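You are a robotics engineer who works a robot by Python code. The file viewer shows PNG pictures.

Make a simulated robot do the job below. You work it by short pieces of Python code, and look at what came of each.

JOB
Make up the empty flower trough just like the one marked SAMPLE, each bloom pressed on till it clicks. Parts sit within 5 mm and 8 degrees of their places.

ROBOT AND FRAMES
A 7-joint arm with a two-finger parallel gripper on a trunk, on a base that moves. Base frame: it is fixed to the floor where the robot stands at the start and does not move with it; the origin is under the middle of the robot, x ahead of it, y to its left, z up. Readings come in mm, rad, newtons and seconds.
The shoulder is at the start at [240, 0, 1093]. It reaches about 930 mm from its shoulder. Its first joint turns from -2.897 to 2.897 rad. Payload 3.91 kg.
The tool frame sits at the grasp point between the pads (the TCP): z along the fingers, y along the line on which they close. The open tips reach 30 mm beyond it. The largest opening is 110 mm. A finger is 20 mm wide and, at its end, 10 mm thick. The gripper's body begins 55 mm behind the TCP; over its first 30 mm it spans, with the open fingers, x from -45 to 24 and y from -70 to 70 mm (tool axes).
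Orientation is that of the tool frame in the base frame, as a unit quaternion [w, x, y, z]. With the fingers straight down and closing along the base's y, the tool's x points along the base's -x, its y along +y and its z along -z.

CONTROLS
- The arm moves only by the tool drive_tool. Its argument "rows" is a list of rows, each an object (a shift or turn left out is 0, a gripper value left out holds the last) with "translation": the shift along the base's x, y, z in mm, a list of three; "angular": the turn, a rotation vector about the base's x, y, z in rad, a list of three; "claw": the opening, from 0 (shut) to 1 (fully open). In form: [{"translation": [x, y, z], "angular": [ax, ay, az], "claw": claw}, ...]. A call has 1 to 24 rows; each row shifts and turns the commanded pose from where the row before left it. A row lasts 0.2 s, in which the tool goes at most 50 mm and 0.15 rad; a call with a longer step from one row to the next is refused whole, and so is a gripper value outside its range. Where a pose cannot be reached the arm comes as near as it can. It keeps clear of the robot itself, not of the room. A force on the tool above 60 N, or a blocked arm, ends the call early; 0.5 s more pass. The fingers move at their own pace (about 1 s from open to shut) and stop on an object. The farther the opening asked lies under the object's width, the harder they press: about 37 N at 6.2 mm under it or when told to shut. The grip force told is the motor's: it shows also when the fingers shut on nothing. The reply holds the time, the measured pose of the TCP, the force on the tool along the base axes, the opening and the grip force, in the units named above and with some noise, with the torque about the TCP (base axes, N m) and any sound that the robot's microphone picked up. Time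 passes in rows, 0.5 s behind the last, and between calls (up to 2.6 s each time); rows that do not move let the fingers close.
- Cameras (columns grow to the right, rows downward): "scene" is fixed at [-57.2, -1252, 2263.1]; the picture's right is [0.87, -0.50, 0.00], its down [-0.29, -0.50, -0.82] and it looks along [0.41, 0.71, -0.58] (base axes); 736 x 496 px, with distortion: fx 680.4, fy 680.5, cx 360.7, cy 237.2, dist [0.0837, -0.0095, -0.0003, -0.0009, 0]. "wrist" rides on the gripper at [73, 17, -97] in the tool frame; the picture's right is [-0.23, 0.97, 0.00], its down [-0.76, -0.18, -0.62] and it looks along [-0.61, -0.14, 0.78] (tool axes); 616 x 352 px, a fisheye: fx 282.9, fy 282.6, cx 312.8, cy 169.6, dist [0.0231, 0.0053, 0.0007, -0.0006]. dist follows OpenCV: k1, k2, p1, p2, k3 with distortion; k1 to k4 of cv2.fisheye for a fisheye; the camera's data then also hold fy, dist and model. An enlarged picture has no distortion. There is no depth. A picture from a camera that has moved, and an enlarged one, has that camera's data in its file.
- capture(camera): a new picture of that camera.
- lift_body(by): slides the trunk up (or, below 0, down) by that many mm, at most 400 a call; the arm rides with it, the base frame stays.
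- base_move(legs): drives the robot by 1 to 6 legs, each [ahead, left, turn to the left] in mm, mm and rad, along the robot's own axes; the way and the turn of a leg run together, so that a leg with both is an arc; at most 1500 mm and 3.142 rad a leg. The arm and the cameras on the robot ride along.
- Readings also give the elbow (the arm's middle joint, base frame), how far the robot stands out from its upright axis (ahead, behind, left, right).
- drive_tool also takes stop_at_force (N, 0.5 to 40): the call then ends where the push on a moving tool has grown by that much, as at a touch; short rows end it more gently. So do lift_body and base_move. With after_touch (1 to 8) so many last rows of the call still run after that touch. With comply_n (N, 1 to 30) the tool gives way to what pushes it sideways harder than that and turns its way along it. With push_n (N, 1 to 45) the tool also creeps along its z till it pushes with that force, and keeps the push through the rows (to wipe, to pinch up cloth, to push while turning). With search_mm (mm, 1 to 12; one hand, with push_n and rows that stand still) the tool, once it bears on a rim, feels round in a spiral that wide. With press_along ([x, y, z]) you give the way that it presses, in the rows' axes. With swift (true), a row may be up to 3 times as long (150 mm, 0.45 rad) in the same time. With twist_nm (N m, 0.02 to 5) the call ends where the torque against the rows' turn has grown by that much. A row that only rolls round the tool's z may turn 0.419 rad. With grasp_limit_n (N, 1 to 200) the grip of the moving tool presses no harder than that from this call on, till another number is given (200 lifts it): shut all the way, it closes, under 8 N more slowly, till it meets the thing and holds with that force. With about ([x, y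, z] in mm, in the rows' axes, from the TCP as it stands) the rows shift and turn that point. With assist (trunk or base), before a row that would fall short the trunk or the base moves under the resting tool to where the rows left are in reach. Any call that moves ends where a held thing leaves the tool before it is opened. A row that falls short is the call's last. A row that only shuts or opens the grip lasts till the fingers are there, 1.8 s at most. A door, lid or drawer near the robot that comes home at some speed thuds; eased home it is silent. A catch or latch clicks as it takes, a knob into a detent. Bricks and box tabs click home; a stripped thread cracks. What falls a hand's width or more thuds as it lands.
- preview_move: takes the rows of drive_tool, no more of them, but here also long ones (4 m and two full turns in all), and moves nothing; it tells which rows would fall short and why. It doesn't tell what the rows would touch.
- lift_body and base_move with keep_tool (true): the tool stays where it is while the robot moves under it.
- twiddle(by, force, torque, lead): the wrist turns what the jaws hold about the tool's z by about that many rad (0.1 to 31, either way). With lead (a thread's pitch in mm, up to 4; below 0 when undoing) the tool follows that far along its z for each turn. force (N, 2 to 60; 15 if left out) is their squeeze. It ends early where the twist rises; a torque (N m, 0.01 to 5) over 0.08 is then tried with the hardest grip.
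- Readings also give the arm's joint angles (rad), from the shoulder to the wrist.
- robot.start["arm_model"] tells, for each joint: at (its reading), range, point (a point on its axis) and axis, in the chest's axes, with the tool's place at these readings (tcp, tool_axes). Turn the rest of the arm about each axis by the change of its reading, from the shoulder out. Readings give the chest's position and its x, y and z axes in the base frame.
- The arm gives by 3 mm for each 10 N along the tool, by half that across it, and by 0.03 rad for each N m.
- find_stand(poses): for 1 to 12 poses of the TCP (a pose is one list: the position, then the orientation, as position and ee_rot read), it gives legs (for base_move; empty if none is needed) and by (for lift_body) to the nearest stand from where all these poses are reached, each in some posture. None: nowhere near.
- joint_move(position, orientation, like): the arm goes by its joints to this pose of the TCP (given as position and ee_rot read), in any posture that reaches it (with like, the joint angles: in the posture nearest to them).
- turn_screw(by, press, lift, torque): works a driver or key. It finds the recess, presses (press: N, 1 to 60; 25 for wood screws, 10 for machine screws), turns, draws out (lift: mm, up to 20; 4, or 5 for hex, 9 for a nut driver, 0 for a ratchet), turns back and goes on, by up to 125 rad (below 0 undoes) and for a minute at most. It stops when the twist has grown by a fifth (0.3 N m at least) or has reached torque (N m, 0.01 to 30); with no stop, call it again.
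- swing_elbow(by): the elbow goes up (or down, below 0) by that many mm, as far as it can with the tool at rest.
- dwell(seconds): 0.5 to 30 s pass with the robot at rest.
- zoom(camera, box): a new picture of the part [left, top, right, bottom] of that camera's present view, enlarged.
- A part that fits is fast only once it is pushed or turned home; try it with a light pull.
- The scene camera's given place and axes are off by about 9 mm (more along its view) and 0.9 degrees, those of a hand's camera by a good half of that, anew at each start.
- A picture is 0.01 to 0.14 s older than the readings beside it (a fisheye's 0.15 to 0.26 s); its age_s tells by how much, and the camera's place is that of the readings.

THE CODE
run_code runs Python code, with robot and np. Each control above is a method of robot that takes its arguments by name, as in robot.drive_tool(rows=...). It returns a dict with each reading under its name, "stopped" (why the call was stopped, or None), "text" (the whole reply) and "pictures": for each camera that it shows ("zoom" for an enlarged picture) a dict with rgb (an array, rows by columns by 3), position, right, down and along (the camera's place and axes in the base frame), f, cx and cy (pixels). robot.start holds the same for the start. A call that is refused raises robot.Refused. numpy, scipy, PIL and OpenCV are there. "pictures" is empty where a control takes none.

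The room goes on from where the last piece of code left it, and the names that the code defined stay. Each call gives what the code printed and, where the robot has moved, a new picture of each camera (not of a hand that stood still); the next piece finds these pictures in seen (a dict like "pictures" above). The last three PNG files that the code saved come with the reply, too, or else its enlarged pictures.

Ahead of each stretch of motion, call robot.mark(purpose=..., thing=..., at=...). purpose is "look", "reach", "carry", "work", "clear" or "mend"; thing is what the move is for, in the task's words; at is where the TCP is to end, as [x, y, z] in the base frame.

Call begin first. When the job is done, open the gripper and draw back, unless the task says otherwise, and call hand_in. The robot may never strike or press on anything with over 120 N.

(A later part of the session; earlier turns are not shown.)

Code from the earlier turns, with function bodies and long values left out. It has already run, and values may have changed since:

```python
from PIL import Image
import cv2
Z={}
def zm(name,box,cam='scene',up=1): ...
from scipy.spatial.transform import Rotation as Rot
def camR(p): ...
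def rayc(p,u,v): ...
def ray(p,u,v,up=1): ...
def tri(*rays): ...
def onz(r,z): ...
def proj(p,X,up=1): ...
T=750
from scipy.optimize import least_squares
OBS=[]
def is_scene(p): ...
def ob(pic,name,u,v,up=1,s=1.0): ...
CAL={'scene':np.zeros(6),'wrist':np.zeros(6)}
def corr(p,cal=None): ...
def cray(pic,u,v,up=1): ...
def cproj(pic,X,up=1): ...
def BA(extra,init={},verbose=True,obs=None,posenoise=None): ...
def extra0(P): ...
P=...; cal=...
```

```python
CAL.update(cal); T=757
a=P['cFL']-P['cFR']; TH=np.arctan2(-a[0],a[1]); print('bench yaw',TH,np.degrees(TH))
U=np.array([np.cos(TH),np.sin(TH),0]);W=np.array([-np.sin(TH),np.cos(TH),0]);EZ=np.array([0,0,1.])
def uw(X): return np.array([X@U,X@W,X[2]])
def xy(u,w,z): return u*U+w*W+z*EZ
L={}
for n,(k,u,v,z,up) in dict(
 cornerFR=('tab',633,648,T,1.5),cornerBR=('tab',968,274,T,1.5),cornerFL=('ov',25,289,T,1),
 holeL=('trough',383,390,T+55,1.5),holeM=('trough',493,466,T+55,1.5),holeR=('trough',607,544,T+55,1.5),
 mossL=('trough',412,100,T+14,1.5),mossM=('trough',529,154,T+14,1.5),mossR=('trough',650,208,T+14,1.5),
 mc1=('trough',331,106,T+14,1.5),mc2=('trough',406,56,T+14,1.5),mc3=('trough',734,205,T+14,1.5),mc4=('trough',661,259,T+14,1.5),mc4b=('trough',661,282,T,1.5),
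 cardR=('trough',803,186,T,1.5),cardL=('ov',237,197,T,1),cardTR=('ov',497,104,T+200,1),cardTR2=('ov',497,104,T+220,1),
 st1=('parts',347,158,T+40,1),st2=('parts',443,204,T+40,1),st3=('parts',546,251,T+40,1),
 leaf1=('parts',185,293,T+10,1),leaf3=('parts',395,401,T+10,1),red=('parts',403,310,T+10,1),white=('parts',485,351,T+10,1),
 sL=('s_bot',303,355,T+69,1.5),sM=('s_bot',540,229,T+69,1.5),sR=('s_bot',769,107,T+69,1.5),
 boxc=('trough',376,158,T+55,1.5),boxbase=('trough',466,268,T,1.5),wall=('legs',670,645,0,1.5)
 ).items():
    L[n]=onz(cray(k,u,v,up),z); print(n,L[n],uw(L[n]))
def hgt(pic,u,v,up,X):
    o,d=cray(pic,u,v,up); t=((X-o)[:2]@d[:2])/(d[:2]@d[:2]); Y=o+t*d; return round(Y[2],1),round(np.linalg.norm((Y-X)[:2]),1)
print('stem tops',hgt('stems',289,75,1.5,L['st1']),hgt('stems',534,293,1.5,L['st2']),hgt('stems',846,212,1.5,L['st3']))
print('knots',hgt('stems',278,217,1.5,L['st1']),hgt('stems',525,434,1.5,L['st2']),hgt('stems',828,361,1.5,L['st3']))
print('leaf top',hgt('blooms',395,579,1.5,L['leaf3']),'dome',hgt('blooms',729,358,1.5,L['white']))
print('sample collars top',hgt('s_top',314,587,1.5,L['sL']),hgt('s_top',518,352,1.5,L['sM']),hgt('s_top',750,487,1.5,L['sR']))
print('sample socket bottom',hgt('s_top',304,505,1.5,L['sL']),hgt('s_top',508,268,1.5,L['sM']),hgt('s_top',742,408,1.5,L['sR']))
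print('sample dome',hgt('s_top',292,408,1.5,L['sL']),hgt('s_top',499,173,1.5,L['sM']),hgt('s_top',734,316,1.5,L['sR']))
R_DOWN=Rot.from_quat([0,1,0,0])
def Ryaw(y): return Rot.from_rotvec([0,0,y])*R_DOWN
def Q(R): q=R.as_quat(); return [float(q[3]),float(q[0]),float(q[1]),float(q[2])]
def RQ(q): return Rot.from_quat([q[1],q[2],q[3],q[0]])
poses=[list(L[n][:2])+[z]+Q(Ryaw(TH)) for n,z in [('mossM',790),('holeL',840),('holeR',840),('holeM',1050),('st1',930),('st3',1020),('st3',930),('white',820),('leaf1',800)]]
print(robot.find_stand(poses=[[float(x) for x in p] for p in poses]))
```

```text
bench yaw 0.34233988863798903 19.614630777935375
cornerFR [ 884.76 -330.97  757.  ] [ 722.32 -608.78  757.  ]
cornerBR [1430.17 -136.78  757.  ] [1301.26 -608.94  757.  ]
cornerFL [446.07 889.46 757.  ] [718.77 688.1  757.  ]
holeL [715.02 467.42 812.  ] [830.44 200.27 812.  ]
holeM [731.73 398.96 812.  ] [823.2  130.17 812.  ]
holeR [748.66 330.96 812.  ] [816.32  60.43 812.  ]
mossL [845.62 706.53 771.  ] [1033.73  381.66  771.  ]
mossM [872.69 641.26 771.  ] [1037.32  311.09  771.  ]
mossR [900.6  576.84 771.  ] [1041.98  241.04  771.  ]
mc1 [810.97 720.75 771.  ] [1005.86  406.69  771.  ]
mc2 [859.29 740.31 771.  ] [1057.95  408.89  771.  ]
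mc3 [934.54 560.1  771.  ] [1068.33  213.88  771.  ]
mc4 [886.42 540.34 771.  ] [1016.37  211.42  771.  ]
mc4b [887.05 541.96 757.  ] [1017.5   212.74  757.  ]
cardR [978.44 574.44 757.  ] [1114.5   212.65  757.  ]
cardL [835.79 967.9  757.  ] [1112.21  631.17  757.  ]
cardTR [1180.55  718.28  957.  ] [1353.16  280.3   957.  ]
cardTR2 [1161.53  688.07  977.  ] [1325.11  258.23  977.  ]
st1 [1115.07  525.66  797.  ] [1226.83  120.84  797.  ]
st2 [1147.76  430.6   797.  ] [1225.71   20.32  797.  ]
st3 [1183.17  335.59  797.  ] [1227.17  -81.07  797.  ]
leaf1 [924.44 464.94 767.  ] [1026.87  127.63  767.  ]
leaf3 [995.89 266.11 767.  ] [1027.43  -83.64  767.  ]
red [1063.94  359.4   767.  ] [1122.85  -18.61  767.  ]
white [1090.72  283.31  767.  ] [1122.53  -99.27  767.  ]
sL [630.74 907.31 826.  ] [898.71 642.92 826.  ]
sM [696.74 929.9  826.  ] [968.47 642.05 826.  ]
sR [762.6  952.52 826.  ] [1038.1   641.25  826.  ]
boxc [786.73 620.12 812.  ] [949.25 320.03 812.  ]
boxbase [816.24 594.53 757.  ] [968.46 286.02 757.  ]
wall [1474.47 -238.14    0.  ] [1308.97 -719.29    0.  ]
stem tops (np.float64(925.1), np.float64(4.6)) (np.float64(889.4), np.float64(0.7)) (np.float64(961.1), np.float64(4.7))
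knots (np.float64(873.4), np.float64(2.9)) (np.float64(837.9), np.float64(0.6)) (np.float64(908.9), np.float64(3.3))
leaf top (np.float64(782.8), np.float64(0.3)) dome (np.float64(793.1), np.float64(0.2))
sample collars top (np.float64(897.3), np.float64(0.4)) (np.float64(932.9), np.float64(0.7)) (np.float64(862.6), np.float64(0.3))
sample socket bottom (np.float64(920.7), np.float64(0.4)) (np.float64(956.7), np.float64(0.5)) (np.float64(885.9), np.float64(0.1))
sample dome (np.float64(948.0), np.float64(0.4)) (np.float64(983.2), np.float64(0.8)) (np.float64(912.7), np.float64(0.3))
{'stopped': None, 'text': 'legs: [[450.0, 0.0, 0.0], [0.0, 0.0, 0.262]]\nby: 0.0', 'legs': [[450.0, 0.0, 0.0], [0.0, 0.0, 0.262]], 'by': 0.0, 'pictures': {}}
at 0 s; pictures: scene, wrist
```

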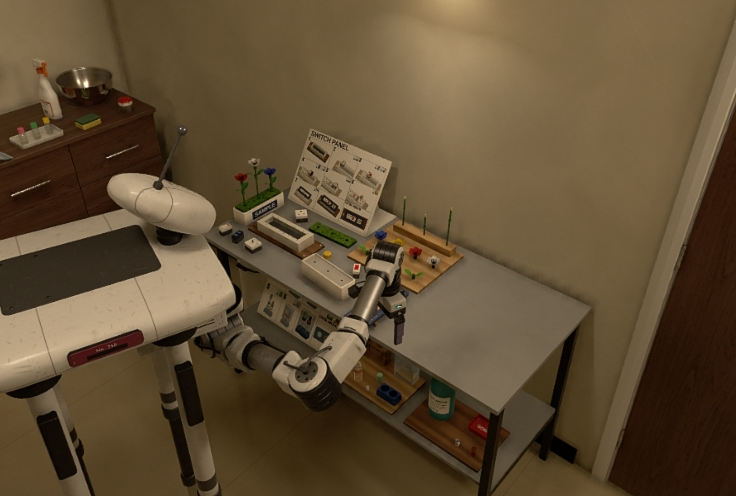

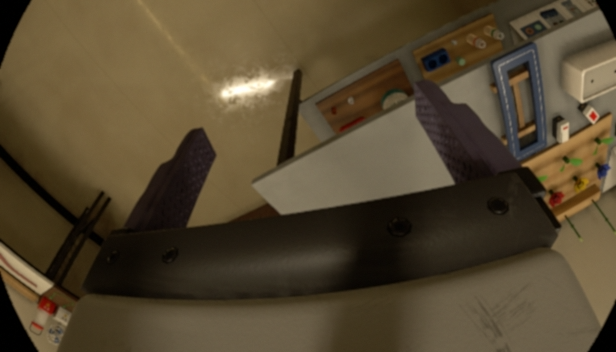

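```python
def zat(name,X,half,cam='scene',up=1.5,n=1,gain=1.0):
    p0=robot.capture(camera=cam)['pictures'][cam]
    c=proj(corr(p0),X)
    asp=736/499 if cam=='scene' else 1
    Wd,Ht=(736,496) if cam=='scene' else (616,352)
    box=[c[0]-half*asp,c[1]-half,c[0]+half*asp,c[1]+half]
    box=[float(max(0,box[0])),float(max(0,box[1])),float(min(Wd,box[2])),float(min(Ht,box[3]))]
    ims=[]
    for i in range(n):
        r=robot.zoom(camera=cam,box=box); p=r['pictures']['zoom']; ims.append(p['rgb'].astype(float))
    p=dict(p); p['rgb']=np.mean(ims,0); Z[name]=p
    show(name,up,gain); print(name,r['text'][:12],p['f'])
    return p
def show(name,up=1.5,gain=1.0,pts=(),curves=(),out=None):
    a=np.clip(255*(np.asarray(Z[name]['rgb'],float)/255*gain)**0.8,0,255).astype(np.uint8)
    a=cv2.resize(a,None,fx=up,fy=up,interpolation=cv2.INTER_CUBIC)
    pc=corr(Z[name])
    for X in pts:
        c=proj(pc,X,up); cv2.drawMarker(a,(int(round(c[0])),int(round(c[1]))),(255,0,255),cv2.MARKER_CROSS,9,1)
    for C in curves:
        q=np.array([proj(pc,X,up) for X in C]); cv2.polylines(a,[np.round(q*16).astype(np.int32)],False,(0,255,255),1,cv2.LINE_AA,4)
    Image.fromarray(a).save((out or name)+'.png')
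zat('sr',np.r_[L['sL'][:2],925],16,gain=1.8,n=3)
zat('sw',np.r_[L['sM'][:2],960],16,gain=1.8,n=3)
zat('sb',np.r_[L['sR'][:2],890],16,gain=1.8,n=3)
```

```text
sr 15.51 times; 10550.3
sw 15.51 times; 10550.3
sb 15.51 times; 10550.3
at 0 s; pictures: sr.png, sw.png, sb.png
```

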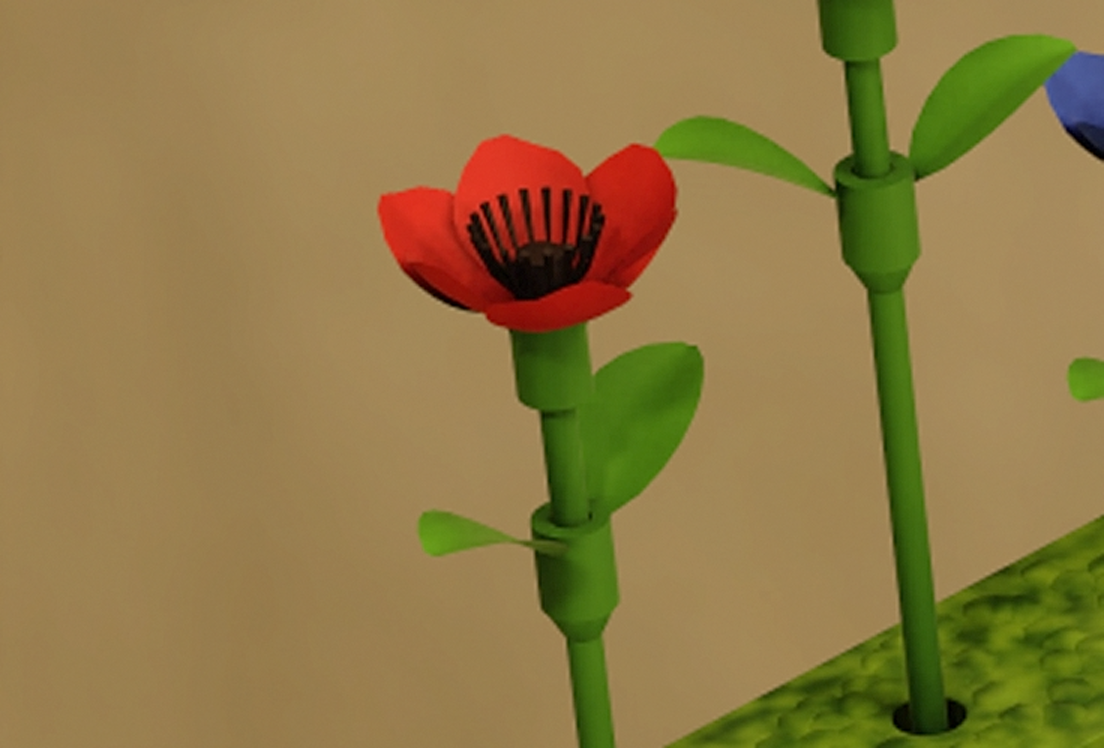

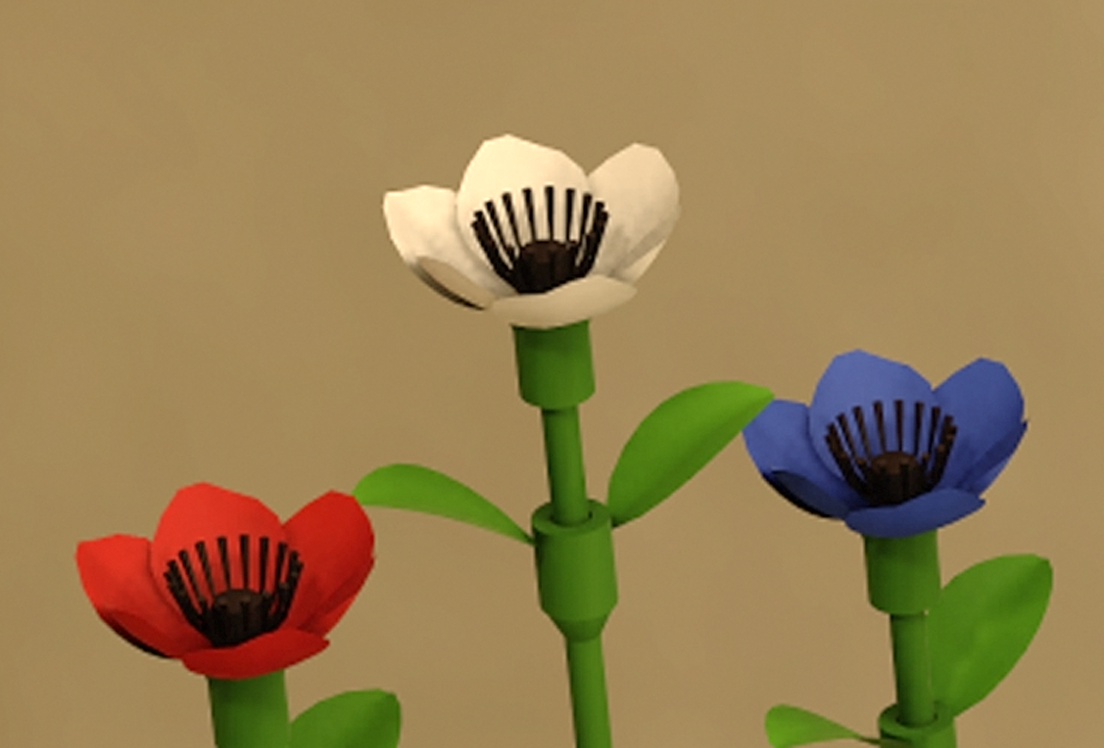

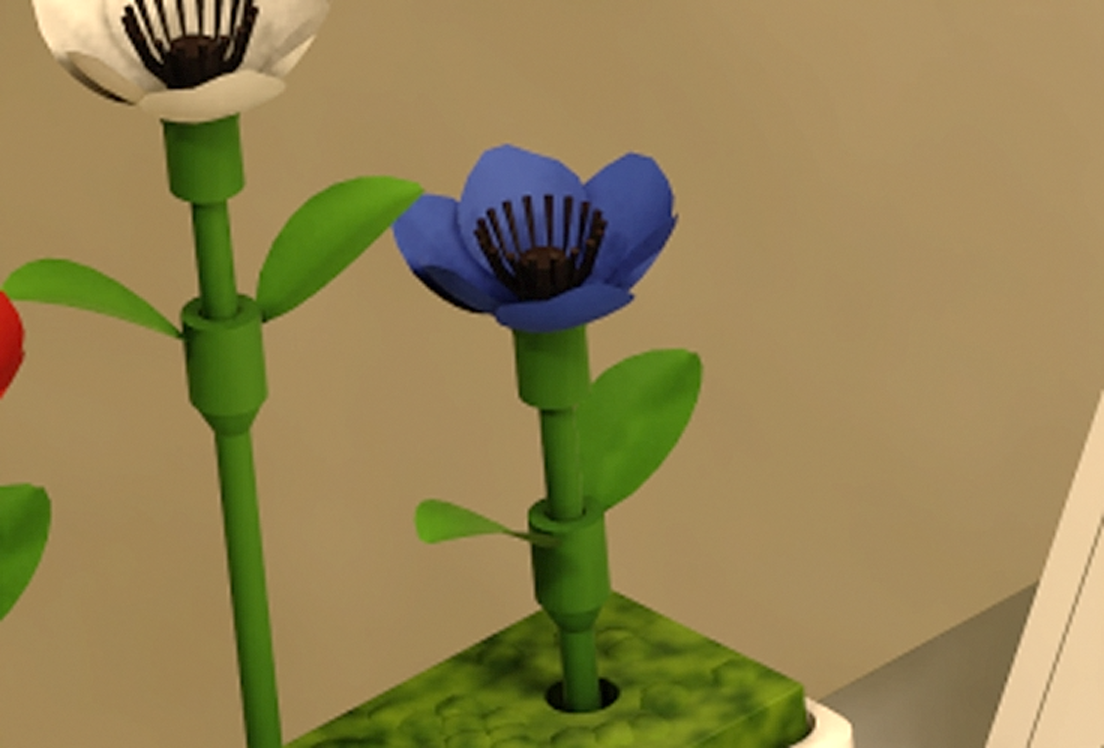

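```python
def leaf_fit(pic,t1,t2,C,up=1.5):
    best=None
    for z in np.arange(C[2]-10,C[2]+40,.1):
        A=onz(cray(pic,*t1,up),z);B=onz(cray(pic,*t2,up),z); e=np.linalg.norm(((A+B)/2-C)[:2])
        if best is None or e<best[0]: best=(e,z-C[2],np.linalg.norm(A-B)/2,np.degrees(np.arctan2((B-A)@W,(B-A)@U)),
            np.degrees(np.arctan2((C-A)@W,(C-A)@U)),np.degrees(np.arctan2((B-C)@W,(B-C)@U)))
    return np.array(best)
print('err, tip height over collar top, radius, angle from bench u')
print('red',leaf_fit('sr',(417,530),(696,345),np.r_[L['sL'][:2],897.3]))
print('white',leaf_fit('sw',(351,495),(775,392),np.r_[L['sM'][:2],932.9]))
print('blue',leaf_fit('sb',(414,520),(696,352),np.r_[L['sR'][:2],862.6]))
print('leaf3',leaf_fit('blooms',(226,491),(573,568),np.r_[L['leaf3'][:2],782.8]))
def dia(pic,a,b,X,up=1.5):
    o,d1=cray(pic,*a,up);o,d2=cray(pic,*b,up);return round(np.linalg.norm(d1-d2)*np.linalg.norm(X-o),2)
Xw=np.r_[L['sM'][:2],950]
print('collar',dia('sw',(535,570),(615,565),Xw),'socket',dia('sw',(516,360),(592,355),Xw),'stem',dia('sw',(546,460),(583,457),Xw),'bloom',dia('sw',(384,200),(680,190),Xw),'stamens',dia('sw',(473,222),(609,212),Xw))
print('moss hole',dia('sb',(546,697),(620,692),L['sR']),'trough hole',dia('hand',(71,137),(91,137),L['holeR']),'collar hole',dia('blooms',(379,579),(411,579),L['leaf3']))
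for z in (988,992,996):
    print(z,[ (round(np.linalg.norm((onz(cray('sw',*t,1.5),z)-Xw)[:2]),1), round(np.degrees(np.arctan2(*(uw(onz(cray('sw',*t,1.5),z)-Xw)[1::-1]))),1)) for t in [(386,193),(500,136),(648,144),(680,207)]])
for z in (798,802,806):
    print(z,[ (round(np.linalg.norm((onz(cray('blooms',*t,1.5),z)-L['white'])[:2]),1), round(np.degrees(np.arctan2(*(uw(onz(cray('blooms',*t,1.5),z)-L['white'])[1::-1]))),1)) for t in [(634,284),(735,257),(833,297),(838,370),(615,343)]])
zat('tr0',L['holeM'],26,n=3,gain=1.2)
zat('moss0',L['mossM'],22,n=3,gain=1.6)
zm('card',[280,122,400,240],up=1.5)
```

```text
err, tip height over collar top, radius, angle from bench u
red [ 0.08 15.8  34.49  8.03  7.98  8.09]
white [  0.75  13.9   36.92 -22.22 -22.02 -22.42]
blue [ 0.21 15.3  34.79  3.78  3.61  3.95]
leaf3 [  0.03  13.2   37.52 -69.31 -69.35 -69.27]
collar 13.11 socket 12.44 stem 6.07 bloom 48.28 stamens 22.25
moss hole 12.69 trough hole 7.62 collar hole 6.67
988 [(np.float64(28.2), np.float64(108.1)), (np.float64(31.6), np.float64(59.0)), (np.float64(31.0), np.float64(11.9)), (np.float64(23.7), np.float64(-34.6))]
992 [(np.float64(24.9), np.float64(122.2)), (np.float64(24.3), np.float64(61.2)), (np.float64(25.7), np.float64(1.6)), (np.float64(24.2), np.float64(-52.0))]
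996 [(np.float64(23.5), np.float64(139.2)), (np.float64(17.1), np.float64(65.5)), (np.float64(21.7), np.float64(-13.2)), (np.float64(26.7), np.float64(-67.4))]
798 [(np.float64(27.3), np.float64(85.1)), (np.float64(29.2), np.float64(34.5)), (np.float64(27.3), np.float64(-16.2)), (np.float64(24.1), np.float64(-75.1)), (np.float64(24.7), np.float64(133.3))]
802 [(np.float64(24.3), np.float64(94.9)), (np.float64(23.9), np.float64(34.7)), (np.float64(24.2), np.float64(-25.7)), (np.float64(26.2), np.float64(-86.1)), (np.float64(26.0), np.float64(144.7))]
806 [(np.float64(22.2), np.float64(106.8)), (np.float64(18.5), np.float64(35.0)), (np.float64(21.9), np.float64(-37.7)), (np.float64(29.1), np.float64(-95.1)), (np.float64(28.3), np.float64(154.7))]
tr0 9.60 times;  6531.1
moss0 11.35 times; 7719.8
card 4.24 times; it has an f, cx and cy of its own 2885.4 455.4 487.2 (499, 736, 3)
at 0 s; pictures: tr0.png, moss0.png, card.png
```

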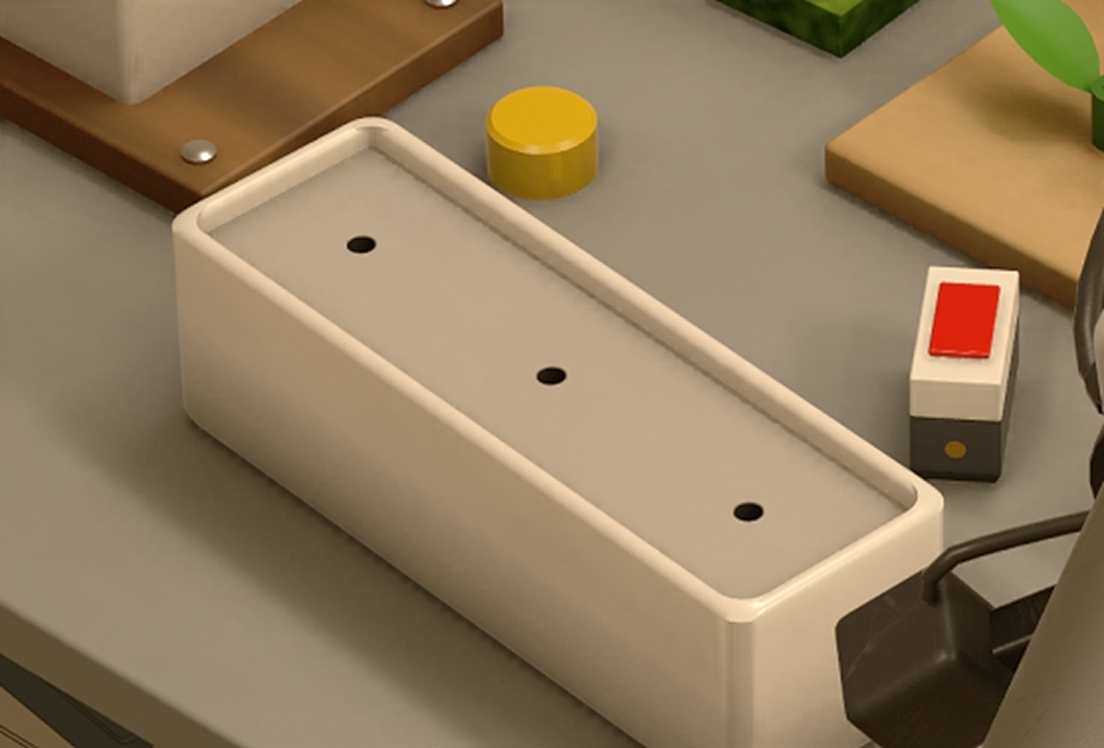

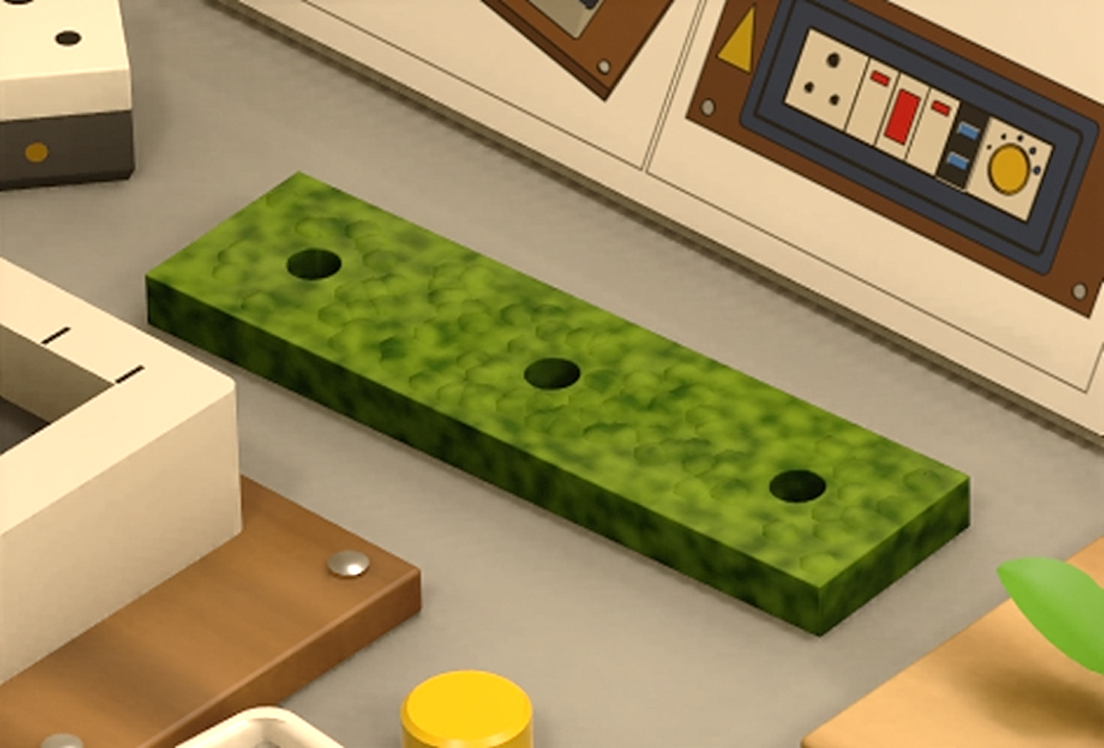

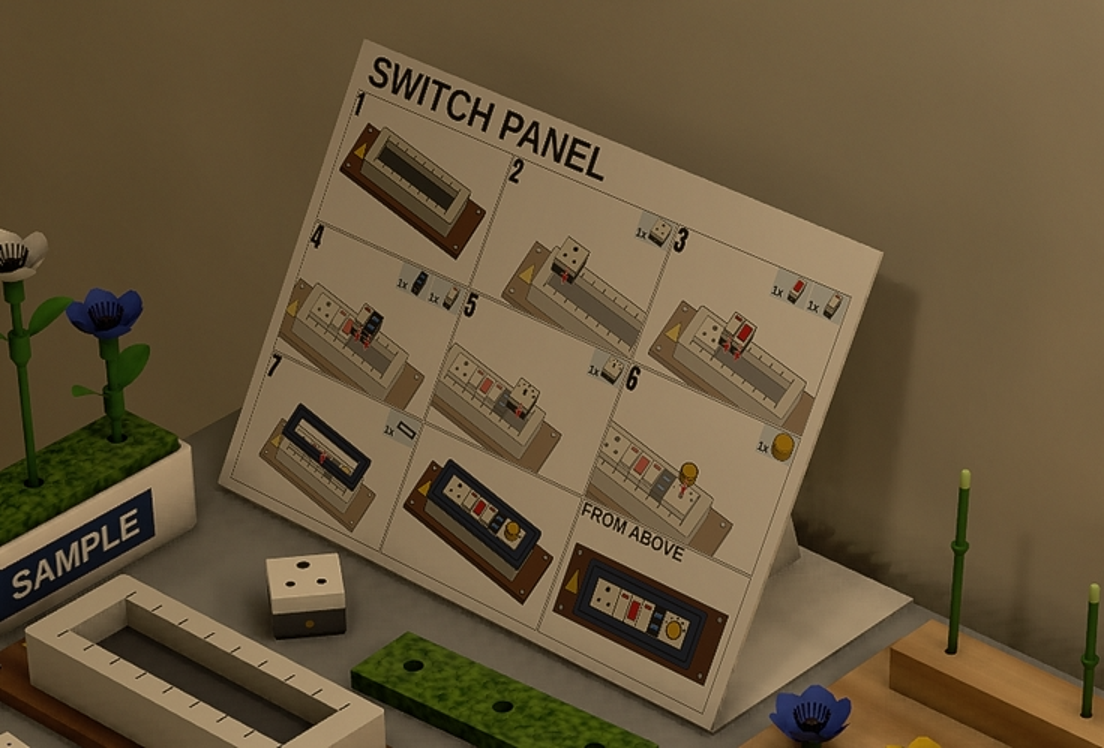

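```python
S=robot.start
def prev(seq,p0,R0):
    rows=[];p=np.array(p0,float);R=R0
    for q,Rn in seq:
        q=np.array(q,float)
        rows.append({'translation':[float(x) for x in q-p],'angular':[float(x) for x in (Rn*R.inv()).as_rotvec()]});p=q;R=Rn
    return robot.preview_move(rows=rows)
for uc,wc in [(335,120)]:
    f=lambda u,w,z,y:([3.2+u-uc,w-wc,z-70],Ryaw(np.radians(y)))
    for seq in ([f(1037,311,900,-87),f(1037,311,790,-87),f(1000,280,900,-87),f(823,130,900,-96),f(823,130,845,-96),f(823,130,950,-96),f(1227,121,1000,0),f(1227,121,915,0),f(1227,121,990,0),f(830,200,990,0),f(830,200,925,0)],
                [f(1227,-81,1020,0),f(1227,-81,950,0),f(1227,-81,1030,0),f(823,130,1040,0),f(823,130,940,0),f(816,60,1040,0),f(816,60,880,0),f(816,60,1040,0),f(1122,-99,820,0)],
                [f(1227,-81,1020,-90),f(1227,-81,950,-90),f(823,130,1040,-96),f(823,130,940,-96),f(816,60,1040,-96),f(816,60,880,-96),f(816,60,880,30),f(830,200,900,30)]):
        r=prev(seq,S['position'],RQ(S['ee_rot'])); print(uc,wc,r['text'])
```

```text
335 120 would fall short: row 4, 5, 6 (row 4: joint 4 at its end (1 is at the shoulder); short by 19.0 mm and 0.017 rad; another posture of the arm reaches the last pose; with assist the robot looks for a place from which the rows are in reach)
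335 120 would fall short: row 1, 2, 3, 4, 5, 6, 7, 8 (row 1: joint 7 at its end (1 is at the shoulder); short by 7.0 mm and 0.0 rad; another posture of the arm reaches the last pose; with assist the robot looks for a place from which the rows are in reach)
335 120 would fall short: row 3, 4, 5, 6, 7, 8 (row 3: joint 4 at its end (1 is at the shoulder); short by 12.0 mm and 0.0 rad; another posture of the arm reaches the last pose; with assist the robot looks for a place from which the rows are in reach)
at 0 s; pictures: scene, wrist
```

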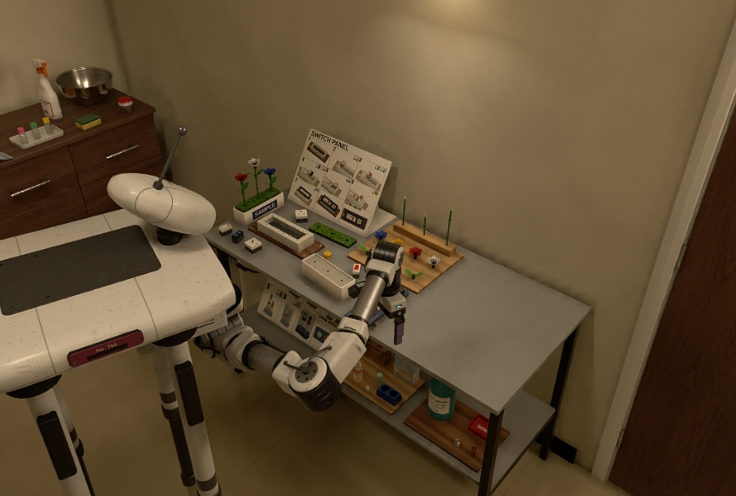

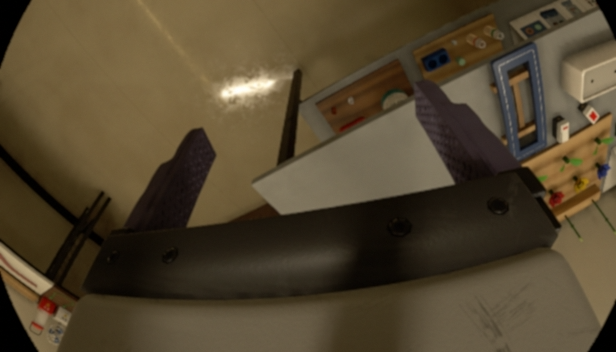

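```python
AM=S['arm_model'];q_at=np.array(AM['at']);PT=np.array(AM['point']);AX=np.array(AM['axis']);AX/=np.linalg.norm(AX,axis=1)[:,None];RNG=np.array(AM['range'])
def fk(q):
    R=np.eye(3);t=np.zeros(3);pts=[]
    for i in range(7):
        pts.append(R@PT[i]+t)
        Ri=Rot.from_rotvec(AX[i]*(q[i]-q_at[i])).as_matrix(); t=R@(PT[i]-Ri@PT[i])+t; R=R@Ri
    return R@np.array(AM['tcp'])+t,R@np.array(AM['tool_axes']).T,np.array(pts)
for q4 in (0.035,0.2,0.4,0.6,0.8,2.3,2.4,2.5,2.565):
    q=q_at.copy();q[3]=q4;_,_,pp=fk(q);print(q4,np.linalg.norm(pp[5]-pp[1]))
def ik(p,R,ez,q0=None):
    def r(q):
        a,B,pp=fk(q);return np.r_[a-p,200*Rot.from_matrix(B@R.as_matrix().T).as_rotvec(),0.2*(pp[3][2]-ez)]
    s=least_squares(r,q_at if q0 is None else q0);return s.x,np.abs(s.fun[:6]).max(),fk(s.x)[2][3]
uc,wc=305,80
for n,(u,w,z) in dict(moss=(1037,311,790),hL=(830,200,950),hM=(823,130,950),hR=(816,60,950),st1=(1227,121,950),st3=(1227,-81,1000),l1=(1027,128,800),l3=(1027,-84,800),wh=(1122,-99,820),bl=(1122,140,820)).items():
    for ez in (0,80):
        q,e,el=ik(np.array([u-uc-137,w-wc,z-1162]),Ryaw(0),ez);print(n,ez,q,round(e,1),el+[uc+137,wc,1162])
```

```text
0.035 721.0733973670623
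0.2 723.3954198010396
0.4 719.6138038627905
0.6 708.6420447319977
0.8 690.5897686021051
2.3 358.48394268069995
2.4 326.63274191798075
2.5 293.96512957724434
2.565 272.33197998050457
moss 0 [ 0.25  1.62 -2.07  1.52 -1.49  1.08 -1.91] 0.0 [ 898.95   21.36 1162.  ]
moss 80 [ 0.04  1.87 -2.45  1.52 -1.07  0.77 -2.02] 0.0 [ 894.68   88.36 1242.  ]
hL 0 [ 0.83  1.57 -1.6   2.44 -1.59  1.55 -1.52] 0.0 [ 811.58 -161.2  1162.  ]
hL 80 [ 0.81  1.81 -1.68  2.44 -1.5   1.32 -1.53] 0.0 [ 809.06 -150.49 1242.  ]
hM 0 [ 1.09  1.57 -1.6   2.53 -1.59  1.55 -1.7 ] 0.0 [ 740.8 -222.2 1162. ]
hM 80 [ 1.07  1.81 -1.67  2.53 -1.52  1.32 -1.71] 0.0 [ 740.87 -211.37 1242.  ]
hR 0 [ 1.35  1.57 -1.6   2.56 -1.59  1.55 -1.94] 0.0 [ 654.73 -263.71 1162.  ]
hR 80 [ 1.34  1.8  -1.67  2.56 -1.52  1.32 -1.94] 0.0 [ 657.54 -253.32 1242.  ]
st1 0 [ 0.36  1.57 -1.6   0.84 -1.55  1.55 -2.66] 0.0 [ 891.38  -13.7  1162.  ]
st1 80 [ 0.24  1.86 -2.35  0.84 -0.8   1.26 -2.78] 0.0 [ 890.04   22.43 1242.  ]
st3 0 [ 0.54  1.54 -1.3   0.65 -1.81  1.71 -3.06] 0.0 [ 867.89  -76.98 1162.  ]
st3 80 [ 0.46  1.86 -2.34  0.65 -0.78  1.4  -3.15] 0.0 [ 868.2   -54.33 1242.  ]
l1 0 [ 0.72  1.61 -2.02  1.76 -1.62  1.12 -2.1 ] 0.0 [ 833.5 -134.2 1162. ]
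l1 80 [ 0.56  1.86 -2.29  1.76 -1.36  0.83 -2.13] 0.0 [ 854.42  -83.85 1242.  ]
l3 0 [ 1.1   1.61 -2.02  1.67 -1.57  1.12 -2.58] 0.0 [ 733.99 -226.57 1162.  ]
l3 80 [ 0.93  1.86 -2.32  1.67 -1.27  0.82 -2.64] 0.0 [ 773.58 -186.13 1242.  ]
wh 0 [ 0.88  1.61 -2.02  1.27 -1.39  1.16 -2.8 ] 0.0 [ 796.49 -177.07 1162.  ]
wh 80 [ 0.66  1.87 -2.53  1.27 -0.81  0.86 -2.98] 0.0 [ 833.33 -118.94 1242.  ]
bl 0 [ 0.54  1.61 -1.99  1.39 -1.45  1.17 -2.33] 0.0 [ 867.6   -77.59 1162.  ]
bl 80 [ 0.35  1.87 -2.41  1.39 -0.99  0.87 -2.46] 0.0 [ 880.48  -19.4  1242.  ]
at 0 s; pictures: none, as the robot has not moved
```

```python
for z in (1250,1300,1350,1400):
    print(z,[onz(cray('robot',*t,1.5),z)[:2] for t in [(322,210),(365,295),(60,388),(39,285)]])
for z in (1150,1200,1250,1300):
    print(z,[onz(cray('robot',*t,1.5),z)[:2] for t in [(508,372),(355,440),(163,505),(495,408),(251,189)]])
for uc,wc in [(297,30),(295,70)]:
    f=lambda u,w,z,y:([3.2+u-uc,w-wc,z-70],Ryaw(np.radians(y)))
    for seq in ([f(1037,311,900,-87),f(1037,311,790,-87),f(1000,280,900,-87),f(823,130,900,-96),f(823,130,845,-96),f(823,130,950,-96),f(1227,121,1000,-10),f(1227,121,915,-10),f(1227,121,990,-10),f(830,200,990,-10),f(830,200,925,-10)],
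                [f(1227,-81,1020,-15),f(1227,-81,950,-15),f(1227,-81,1030,-15),f(823,130,1040,-15),f(823,130,940,-15),f(816,60,1040,-15),f(816,60,880,-15),f(816,60,1040,-15),f(1122,-99,820,-30)]):
        r=prev(seq,S['position'],RQ(S['ee_rot'])); print(uc,wc,r['text'])
```

```text
1250 [array([154.92, 317.62]), array([152.74, 111.43]), array([-187.7 ,  114.35]), array([-186.62,  327.83])]
1300 [array([144.29, 240.03]), array([142.22,  44.03]), array([-181.4,   46.8]), array([-180.38,  249.74])]
1350 [array([133.67, 162.44]), array([131.71, -23.37]), array([-175.1 ,  -20.75]), array([-174.13,  171.64])]
1400 [array([123.04,  84.85]), array([121.19, -90.78]), array([-168.8,  -88.3]), array([-167.89,   93.55])]
1150 [array([283.14,   7.58]), array([ 86.46, -16.93]), array([-125.55,  -12.98]), array([246.57, -45.86]), array([ 99.48, 579.46])]
1200 [array([267.71, -49.1 ]), array([ 79.87, -72.51]), array([-122.61,  -68.73]), array([ 232.78, -100.13]), array([ 92.3 , 497.07])]
1250 [array([ 252.27, -105.77]), array([  73.28, -128.08]), array([-119.68, -124.48]), array([ 218.99, -154.4 ]), array([ 85.12, 414.69])]
1300 [array([ 236.84, -162.45]), array([  66.68, -183.65]), array([-116.74, -180.23]), array([ 205.2 , -208.68]), array([ 77.94, 332.3 ])]
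297 30 every row is in reach
297 30 every row is in reach
295 70 every row is in reach
295 70 every row is in reach
at 0 s; pictures: scene, wrist
```

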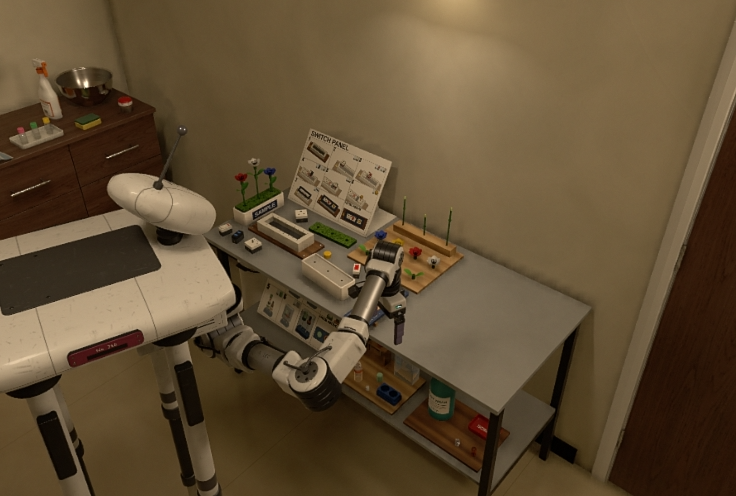

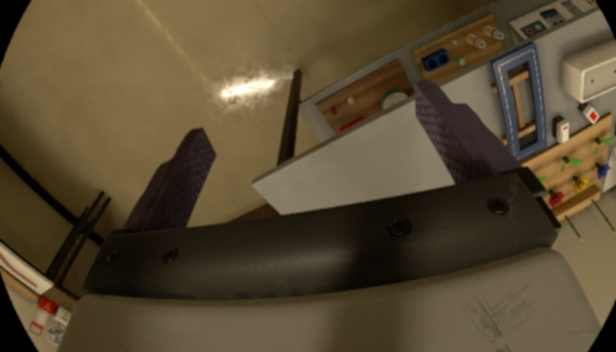

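```python
dest=xy(296,45,0); x0,y0,h0=S['robot x, y, heading']; th=TH-h0
d=Rot.from_rotvec([0,0,-h0-th/2]).apply(dest-[x0,y0,0])/np.sinc(th/2/np.pi)
robot.mark(purpose='reach',thing='moss mat',at=[float(x) for x in xy(296+626,45-148,1133)])
r=robot.lift_body(by=65); print(r['text'])
r=robot.base_move(legs=[[float(d[0]),float(d[1]),float(th)]]); print(r['text']); last=r
```

```text
clock: 1.4
position: [629.8, -146.9, 1133.3]
ee_rot: [-0.001, 0.0, 1.0, 0.0]
wrist_force: [0.1, -0.3, 1.0]
ft_torque: [-0.03, 0.0, -0.01]
opening: 110.0
gripper_force: 0.1
joint angles: [1.377, 1.756, -1.197, 1.977, -1.243, 1.829, -2.463]
elbow: [337.8, -339.7, 1234.9]
trunk travel left (down, up): [-673.0, 10.0]
robot x, y, heading: [3.2, -0.0, 0.001]
stands out: [681.0, 340.0, 340.0, 409.0]
chest position: [139.1, 0.4, 1156.9]
chest axes: [[1.0, 0.0, -0.0002], [0.0, 1.0, 0.0001], [0.0002, -0.0001, 1.0]]
clock: 3.7
position: [912.7, 208.4, 1133.3]
ee_rot: [-0.001, -0.167, 0.986, 0.0]
wrist_force: [0.1, -0.2, -1.2]
ft_torque: [-0.02, 0.0, 0.0]
opening: 110.0
gripper_force: 0.0
joint angles: [1.377, 1.758, -1.197, 1.977, -1.243, 1.831, -2.463]
elbow: [701.4, -69.2, 1238.7]
trunk travel left (down, up): [-671.0, 11.0]
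robot x, y, heading: [269.6, 137.0, 0.338]
stands out: [681.0, 340.0, 340.0, 408.0]
chest position: [400.9, 185.6, 1157.1]
chest axes: [[0.9438, 0.3306, -0.0004], [-0.3306, 0.9438, -0.0002], [0.0003, 0.0003, 1.0]]
at 4 s; pictures: scene, wrist
```

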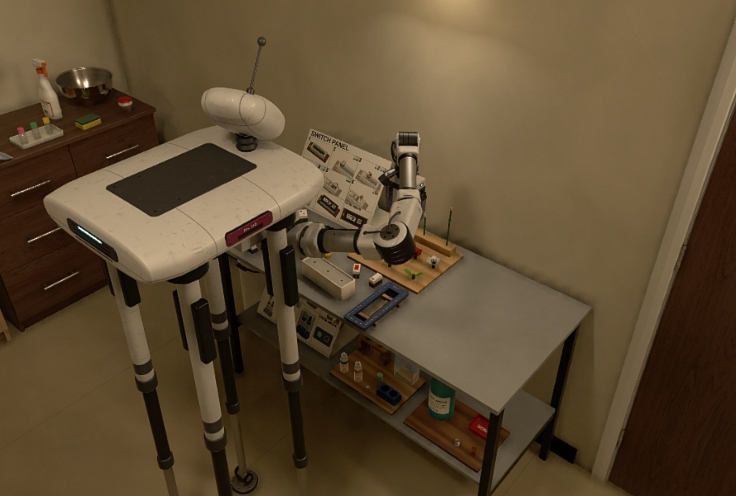

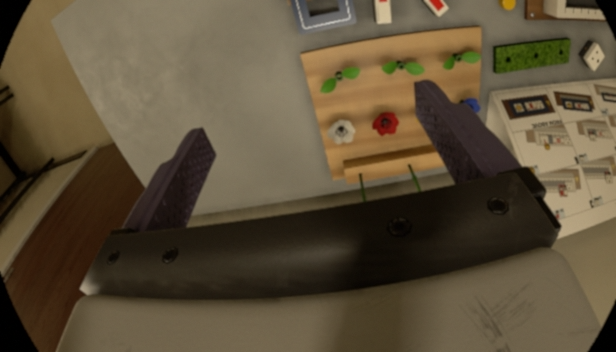

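```python
print(seen['wrist']['position'],last['position'])
def toolpose(p):
    # tool pose implied by a wrist picture's (nominal) camera pose
    R=camR(p)@RCT.T; return np.array(p['position'])-R@PCT,R
p0=S['pictures']['wrist']
RCT=np.array([[-0.23,0.97,0],[-0.76,-0.18,-0.62],[-0.61,-0.14,0.78]]).T
Rt=np.array(AM['tool_axes']).T
print(np.array2string(RQ(S['ee_rot']).as_matrix().T@camR(p0),precision=4), RQ(S['ee_rot']).inv().apply(p0['position']-S['position']))
print(np.array2string(RQ(last['ee_rot']).as_matrix().T@camR(seen['wrist']),precision=4), RQ(last['ee_rot']).inv().apply(seen['wrist']['position']-last['position']))
print(last['ee_rot'],S['ee_rot'])
zat('a_moss',L['mossM'],42,cam='wrist',n=2,gain=1.3)
zat('a_b1',xy(1100,-50,780),60,cam='wrist',n=2,gain=1.3)
zat('a_b2',xy(1027,80,780),52,cam='wrist',n=2,gain=1.3)
```

```text
[ 838.7  199.6 1230.7] [912.7, 208.4, 1133.3]
[[-0.227  -0.7625 -0.6058]
 [ 0.9739 -0.178  -0.1409]
 [-0.0004 -0.622   0.783 ]] [ 71.5  17.1 -97.7]
[[-0.2262 -0.7608 -0.6082]
 [ 0.9741 -0.1751 -0.1431]
 [ 0.0024 -0.6249  0.7807]] [ 72.96  16.09 -97.25]
[-0.001, -0.167, 0.986, 0.0] [0.0, 0.0, 1.0, 0.0]
a_moss 2.79 times;  789.3
a_b1 4.58 times;  1294.6
a_b2 4.04 times;  1142.3
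at 4 s; pictures: a_moss.png, a_b1.png, a_b2.png
```

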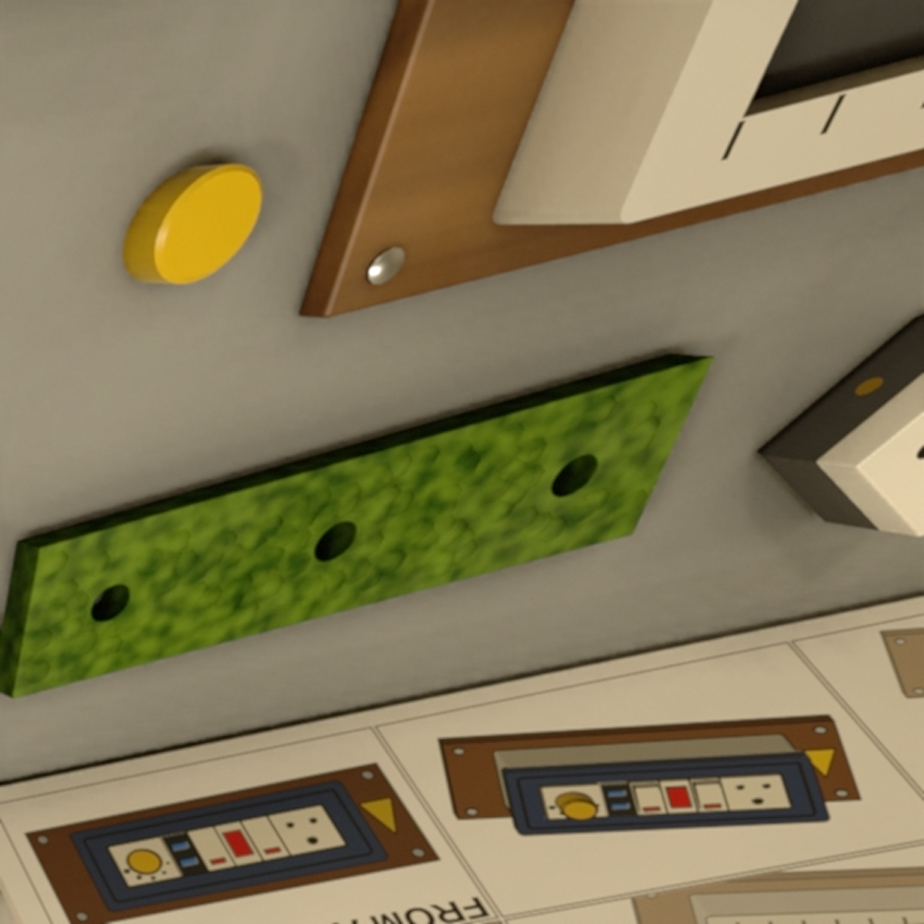

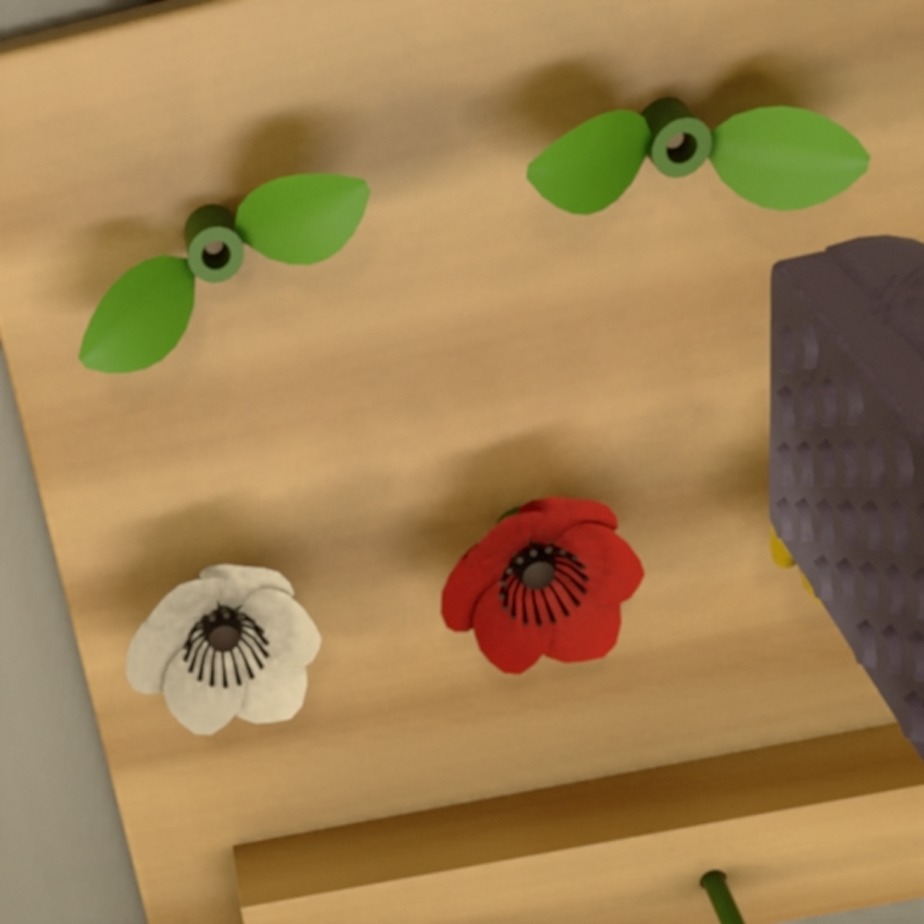

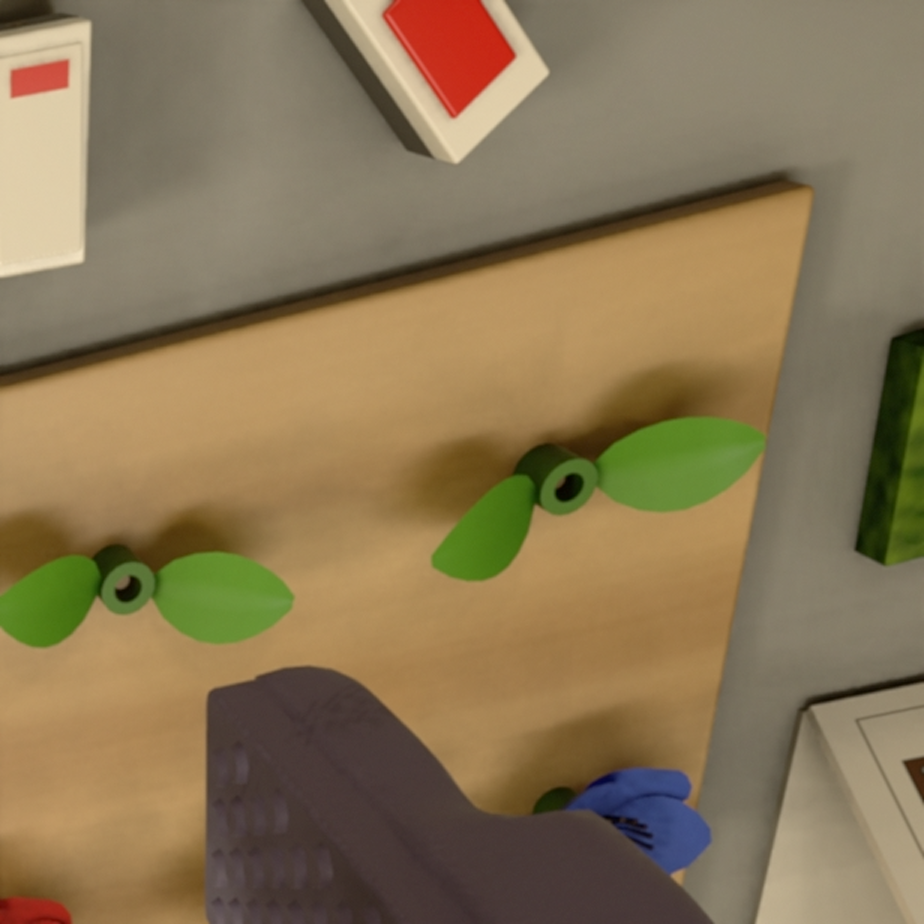

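```python
for k in ('a_moss','a_b1','a_b2'): print(Z[k]['position'],np.array2string(Z[k]['along'],precision=4))
for i in range(5):
    r=robot.dwell(seconds=0.5); p=robot.capture(camera='wrist')['pictures']['wrist']
    print(r['clock'],r['position'],r['ee_rot'],r['joint angles'],r['chest position'],p['position'],np.array2string(p['along'],precision=4),np.array2string(p['right'],precision=4))
last=r
zat('a_b2b',xy(1027,80,780),52,cam='wrist',n=2,gain=1.3)
print([Z[k][j] for k in ('a_b2','a_b2b') for j in ('f','cx','cy')])
zat('tr1',L['holeM'],26,n=2,gain=1.2)
```

```text
[ 838.7  199.6 1230.7] [ 0.6199  0.0649 -0.782 ]
[ 838.7  199.6 1230.7] [ 0.6199  0.0649 -0.782 ]
[ 838.7  199.6 1230.7] [ 0.6199  0.0649 -0.782 ]
4.2 [912.8, 208.6, 1133.5] [0.0, -0.167, 0.986, 0.0] [1.377, 1.758, -1.197, 1.977, -1.241, 1.831, -2.463] [401.0, 185.6, 1157.1] [ 838.9  199.7 1230.9] [ 0.62    0.0653 -0.7818] [-0.1074  0.9942 -0.0021]
4.8 [912.8, 208.6, 1133.6] [0.0, -0.167, 0.986, 0.0] [1.377, 1.758, -1.197, 1.977, -1.241, 1.831, -2.463] [401.0, 185.6, 1157.1] [ 838.9  199.6 1231. ] [ 0.6201  0.0652 -0.7818] [-0.1074  0.9942 -0.0022]
5.3 [912.8, 208.6, 1133.6] [0.0, -0.167, 0.986, 0.0] [1.377, 1.758, -1.197, 1.977, -1.241, 1.831, -2.463] [401.0, 185.6, 1157.1] [ 838.9  199.7 1230.9] [ 0.6201  0.0652 -0.7818] [-0.1074  0.9942 -0.0022]
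5.8 [912.8, 208.6, 1133.6] [0.0, -0.167, 0.986, 0.0] [1.377, 1.758, -1.197, 1.977, -1.241, 1.831, -2.463] [401.0, 185.6, 1157.1] [ 838.9  199.7 1230.9] [ 0.6201  0.0652 -0.7818] [-0.1074  0.9942 -0.0022]
6.3 [912.8, 208.6, 1133.6] [0.0, -0.167, 0.986, 0.0] [1.377, 1.758, -1.197, 1.977, -1.241, 1.831, -2.463] [401.0, 185.6, 1157.1] [ 838.9  199.7 1231. ] [ 0.6201  0.0652 -0.7818] [-0.1074  0.9942 -0.0023]
a_b2b 4.04 times;  1143.3
[1142.3, -300.8, 840.1, 1143.3, -301.1, 841.6]
tr1 9.60 times;  6531.1
at 6 s; pictures: scene, wrist, a_b2b.png, tr1.png
```

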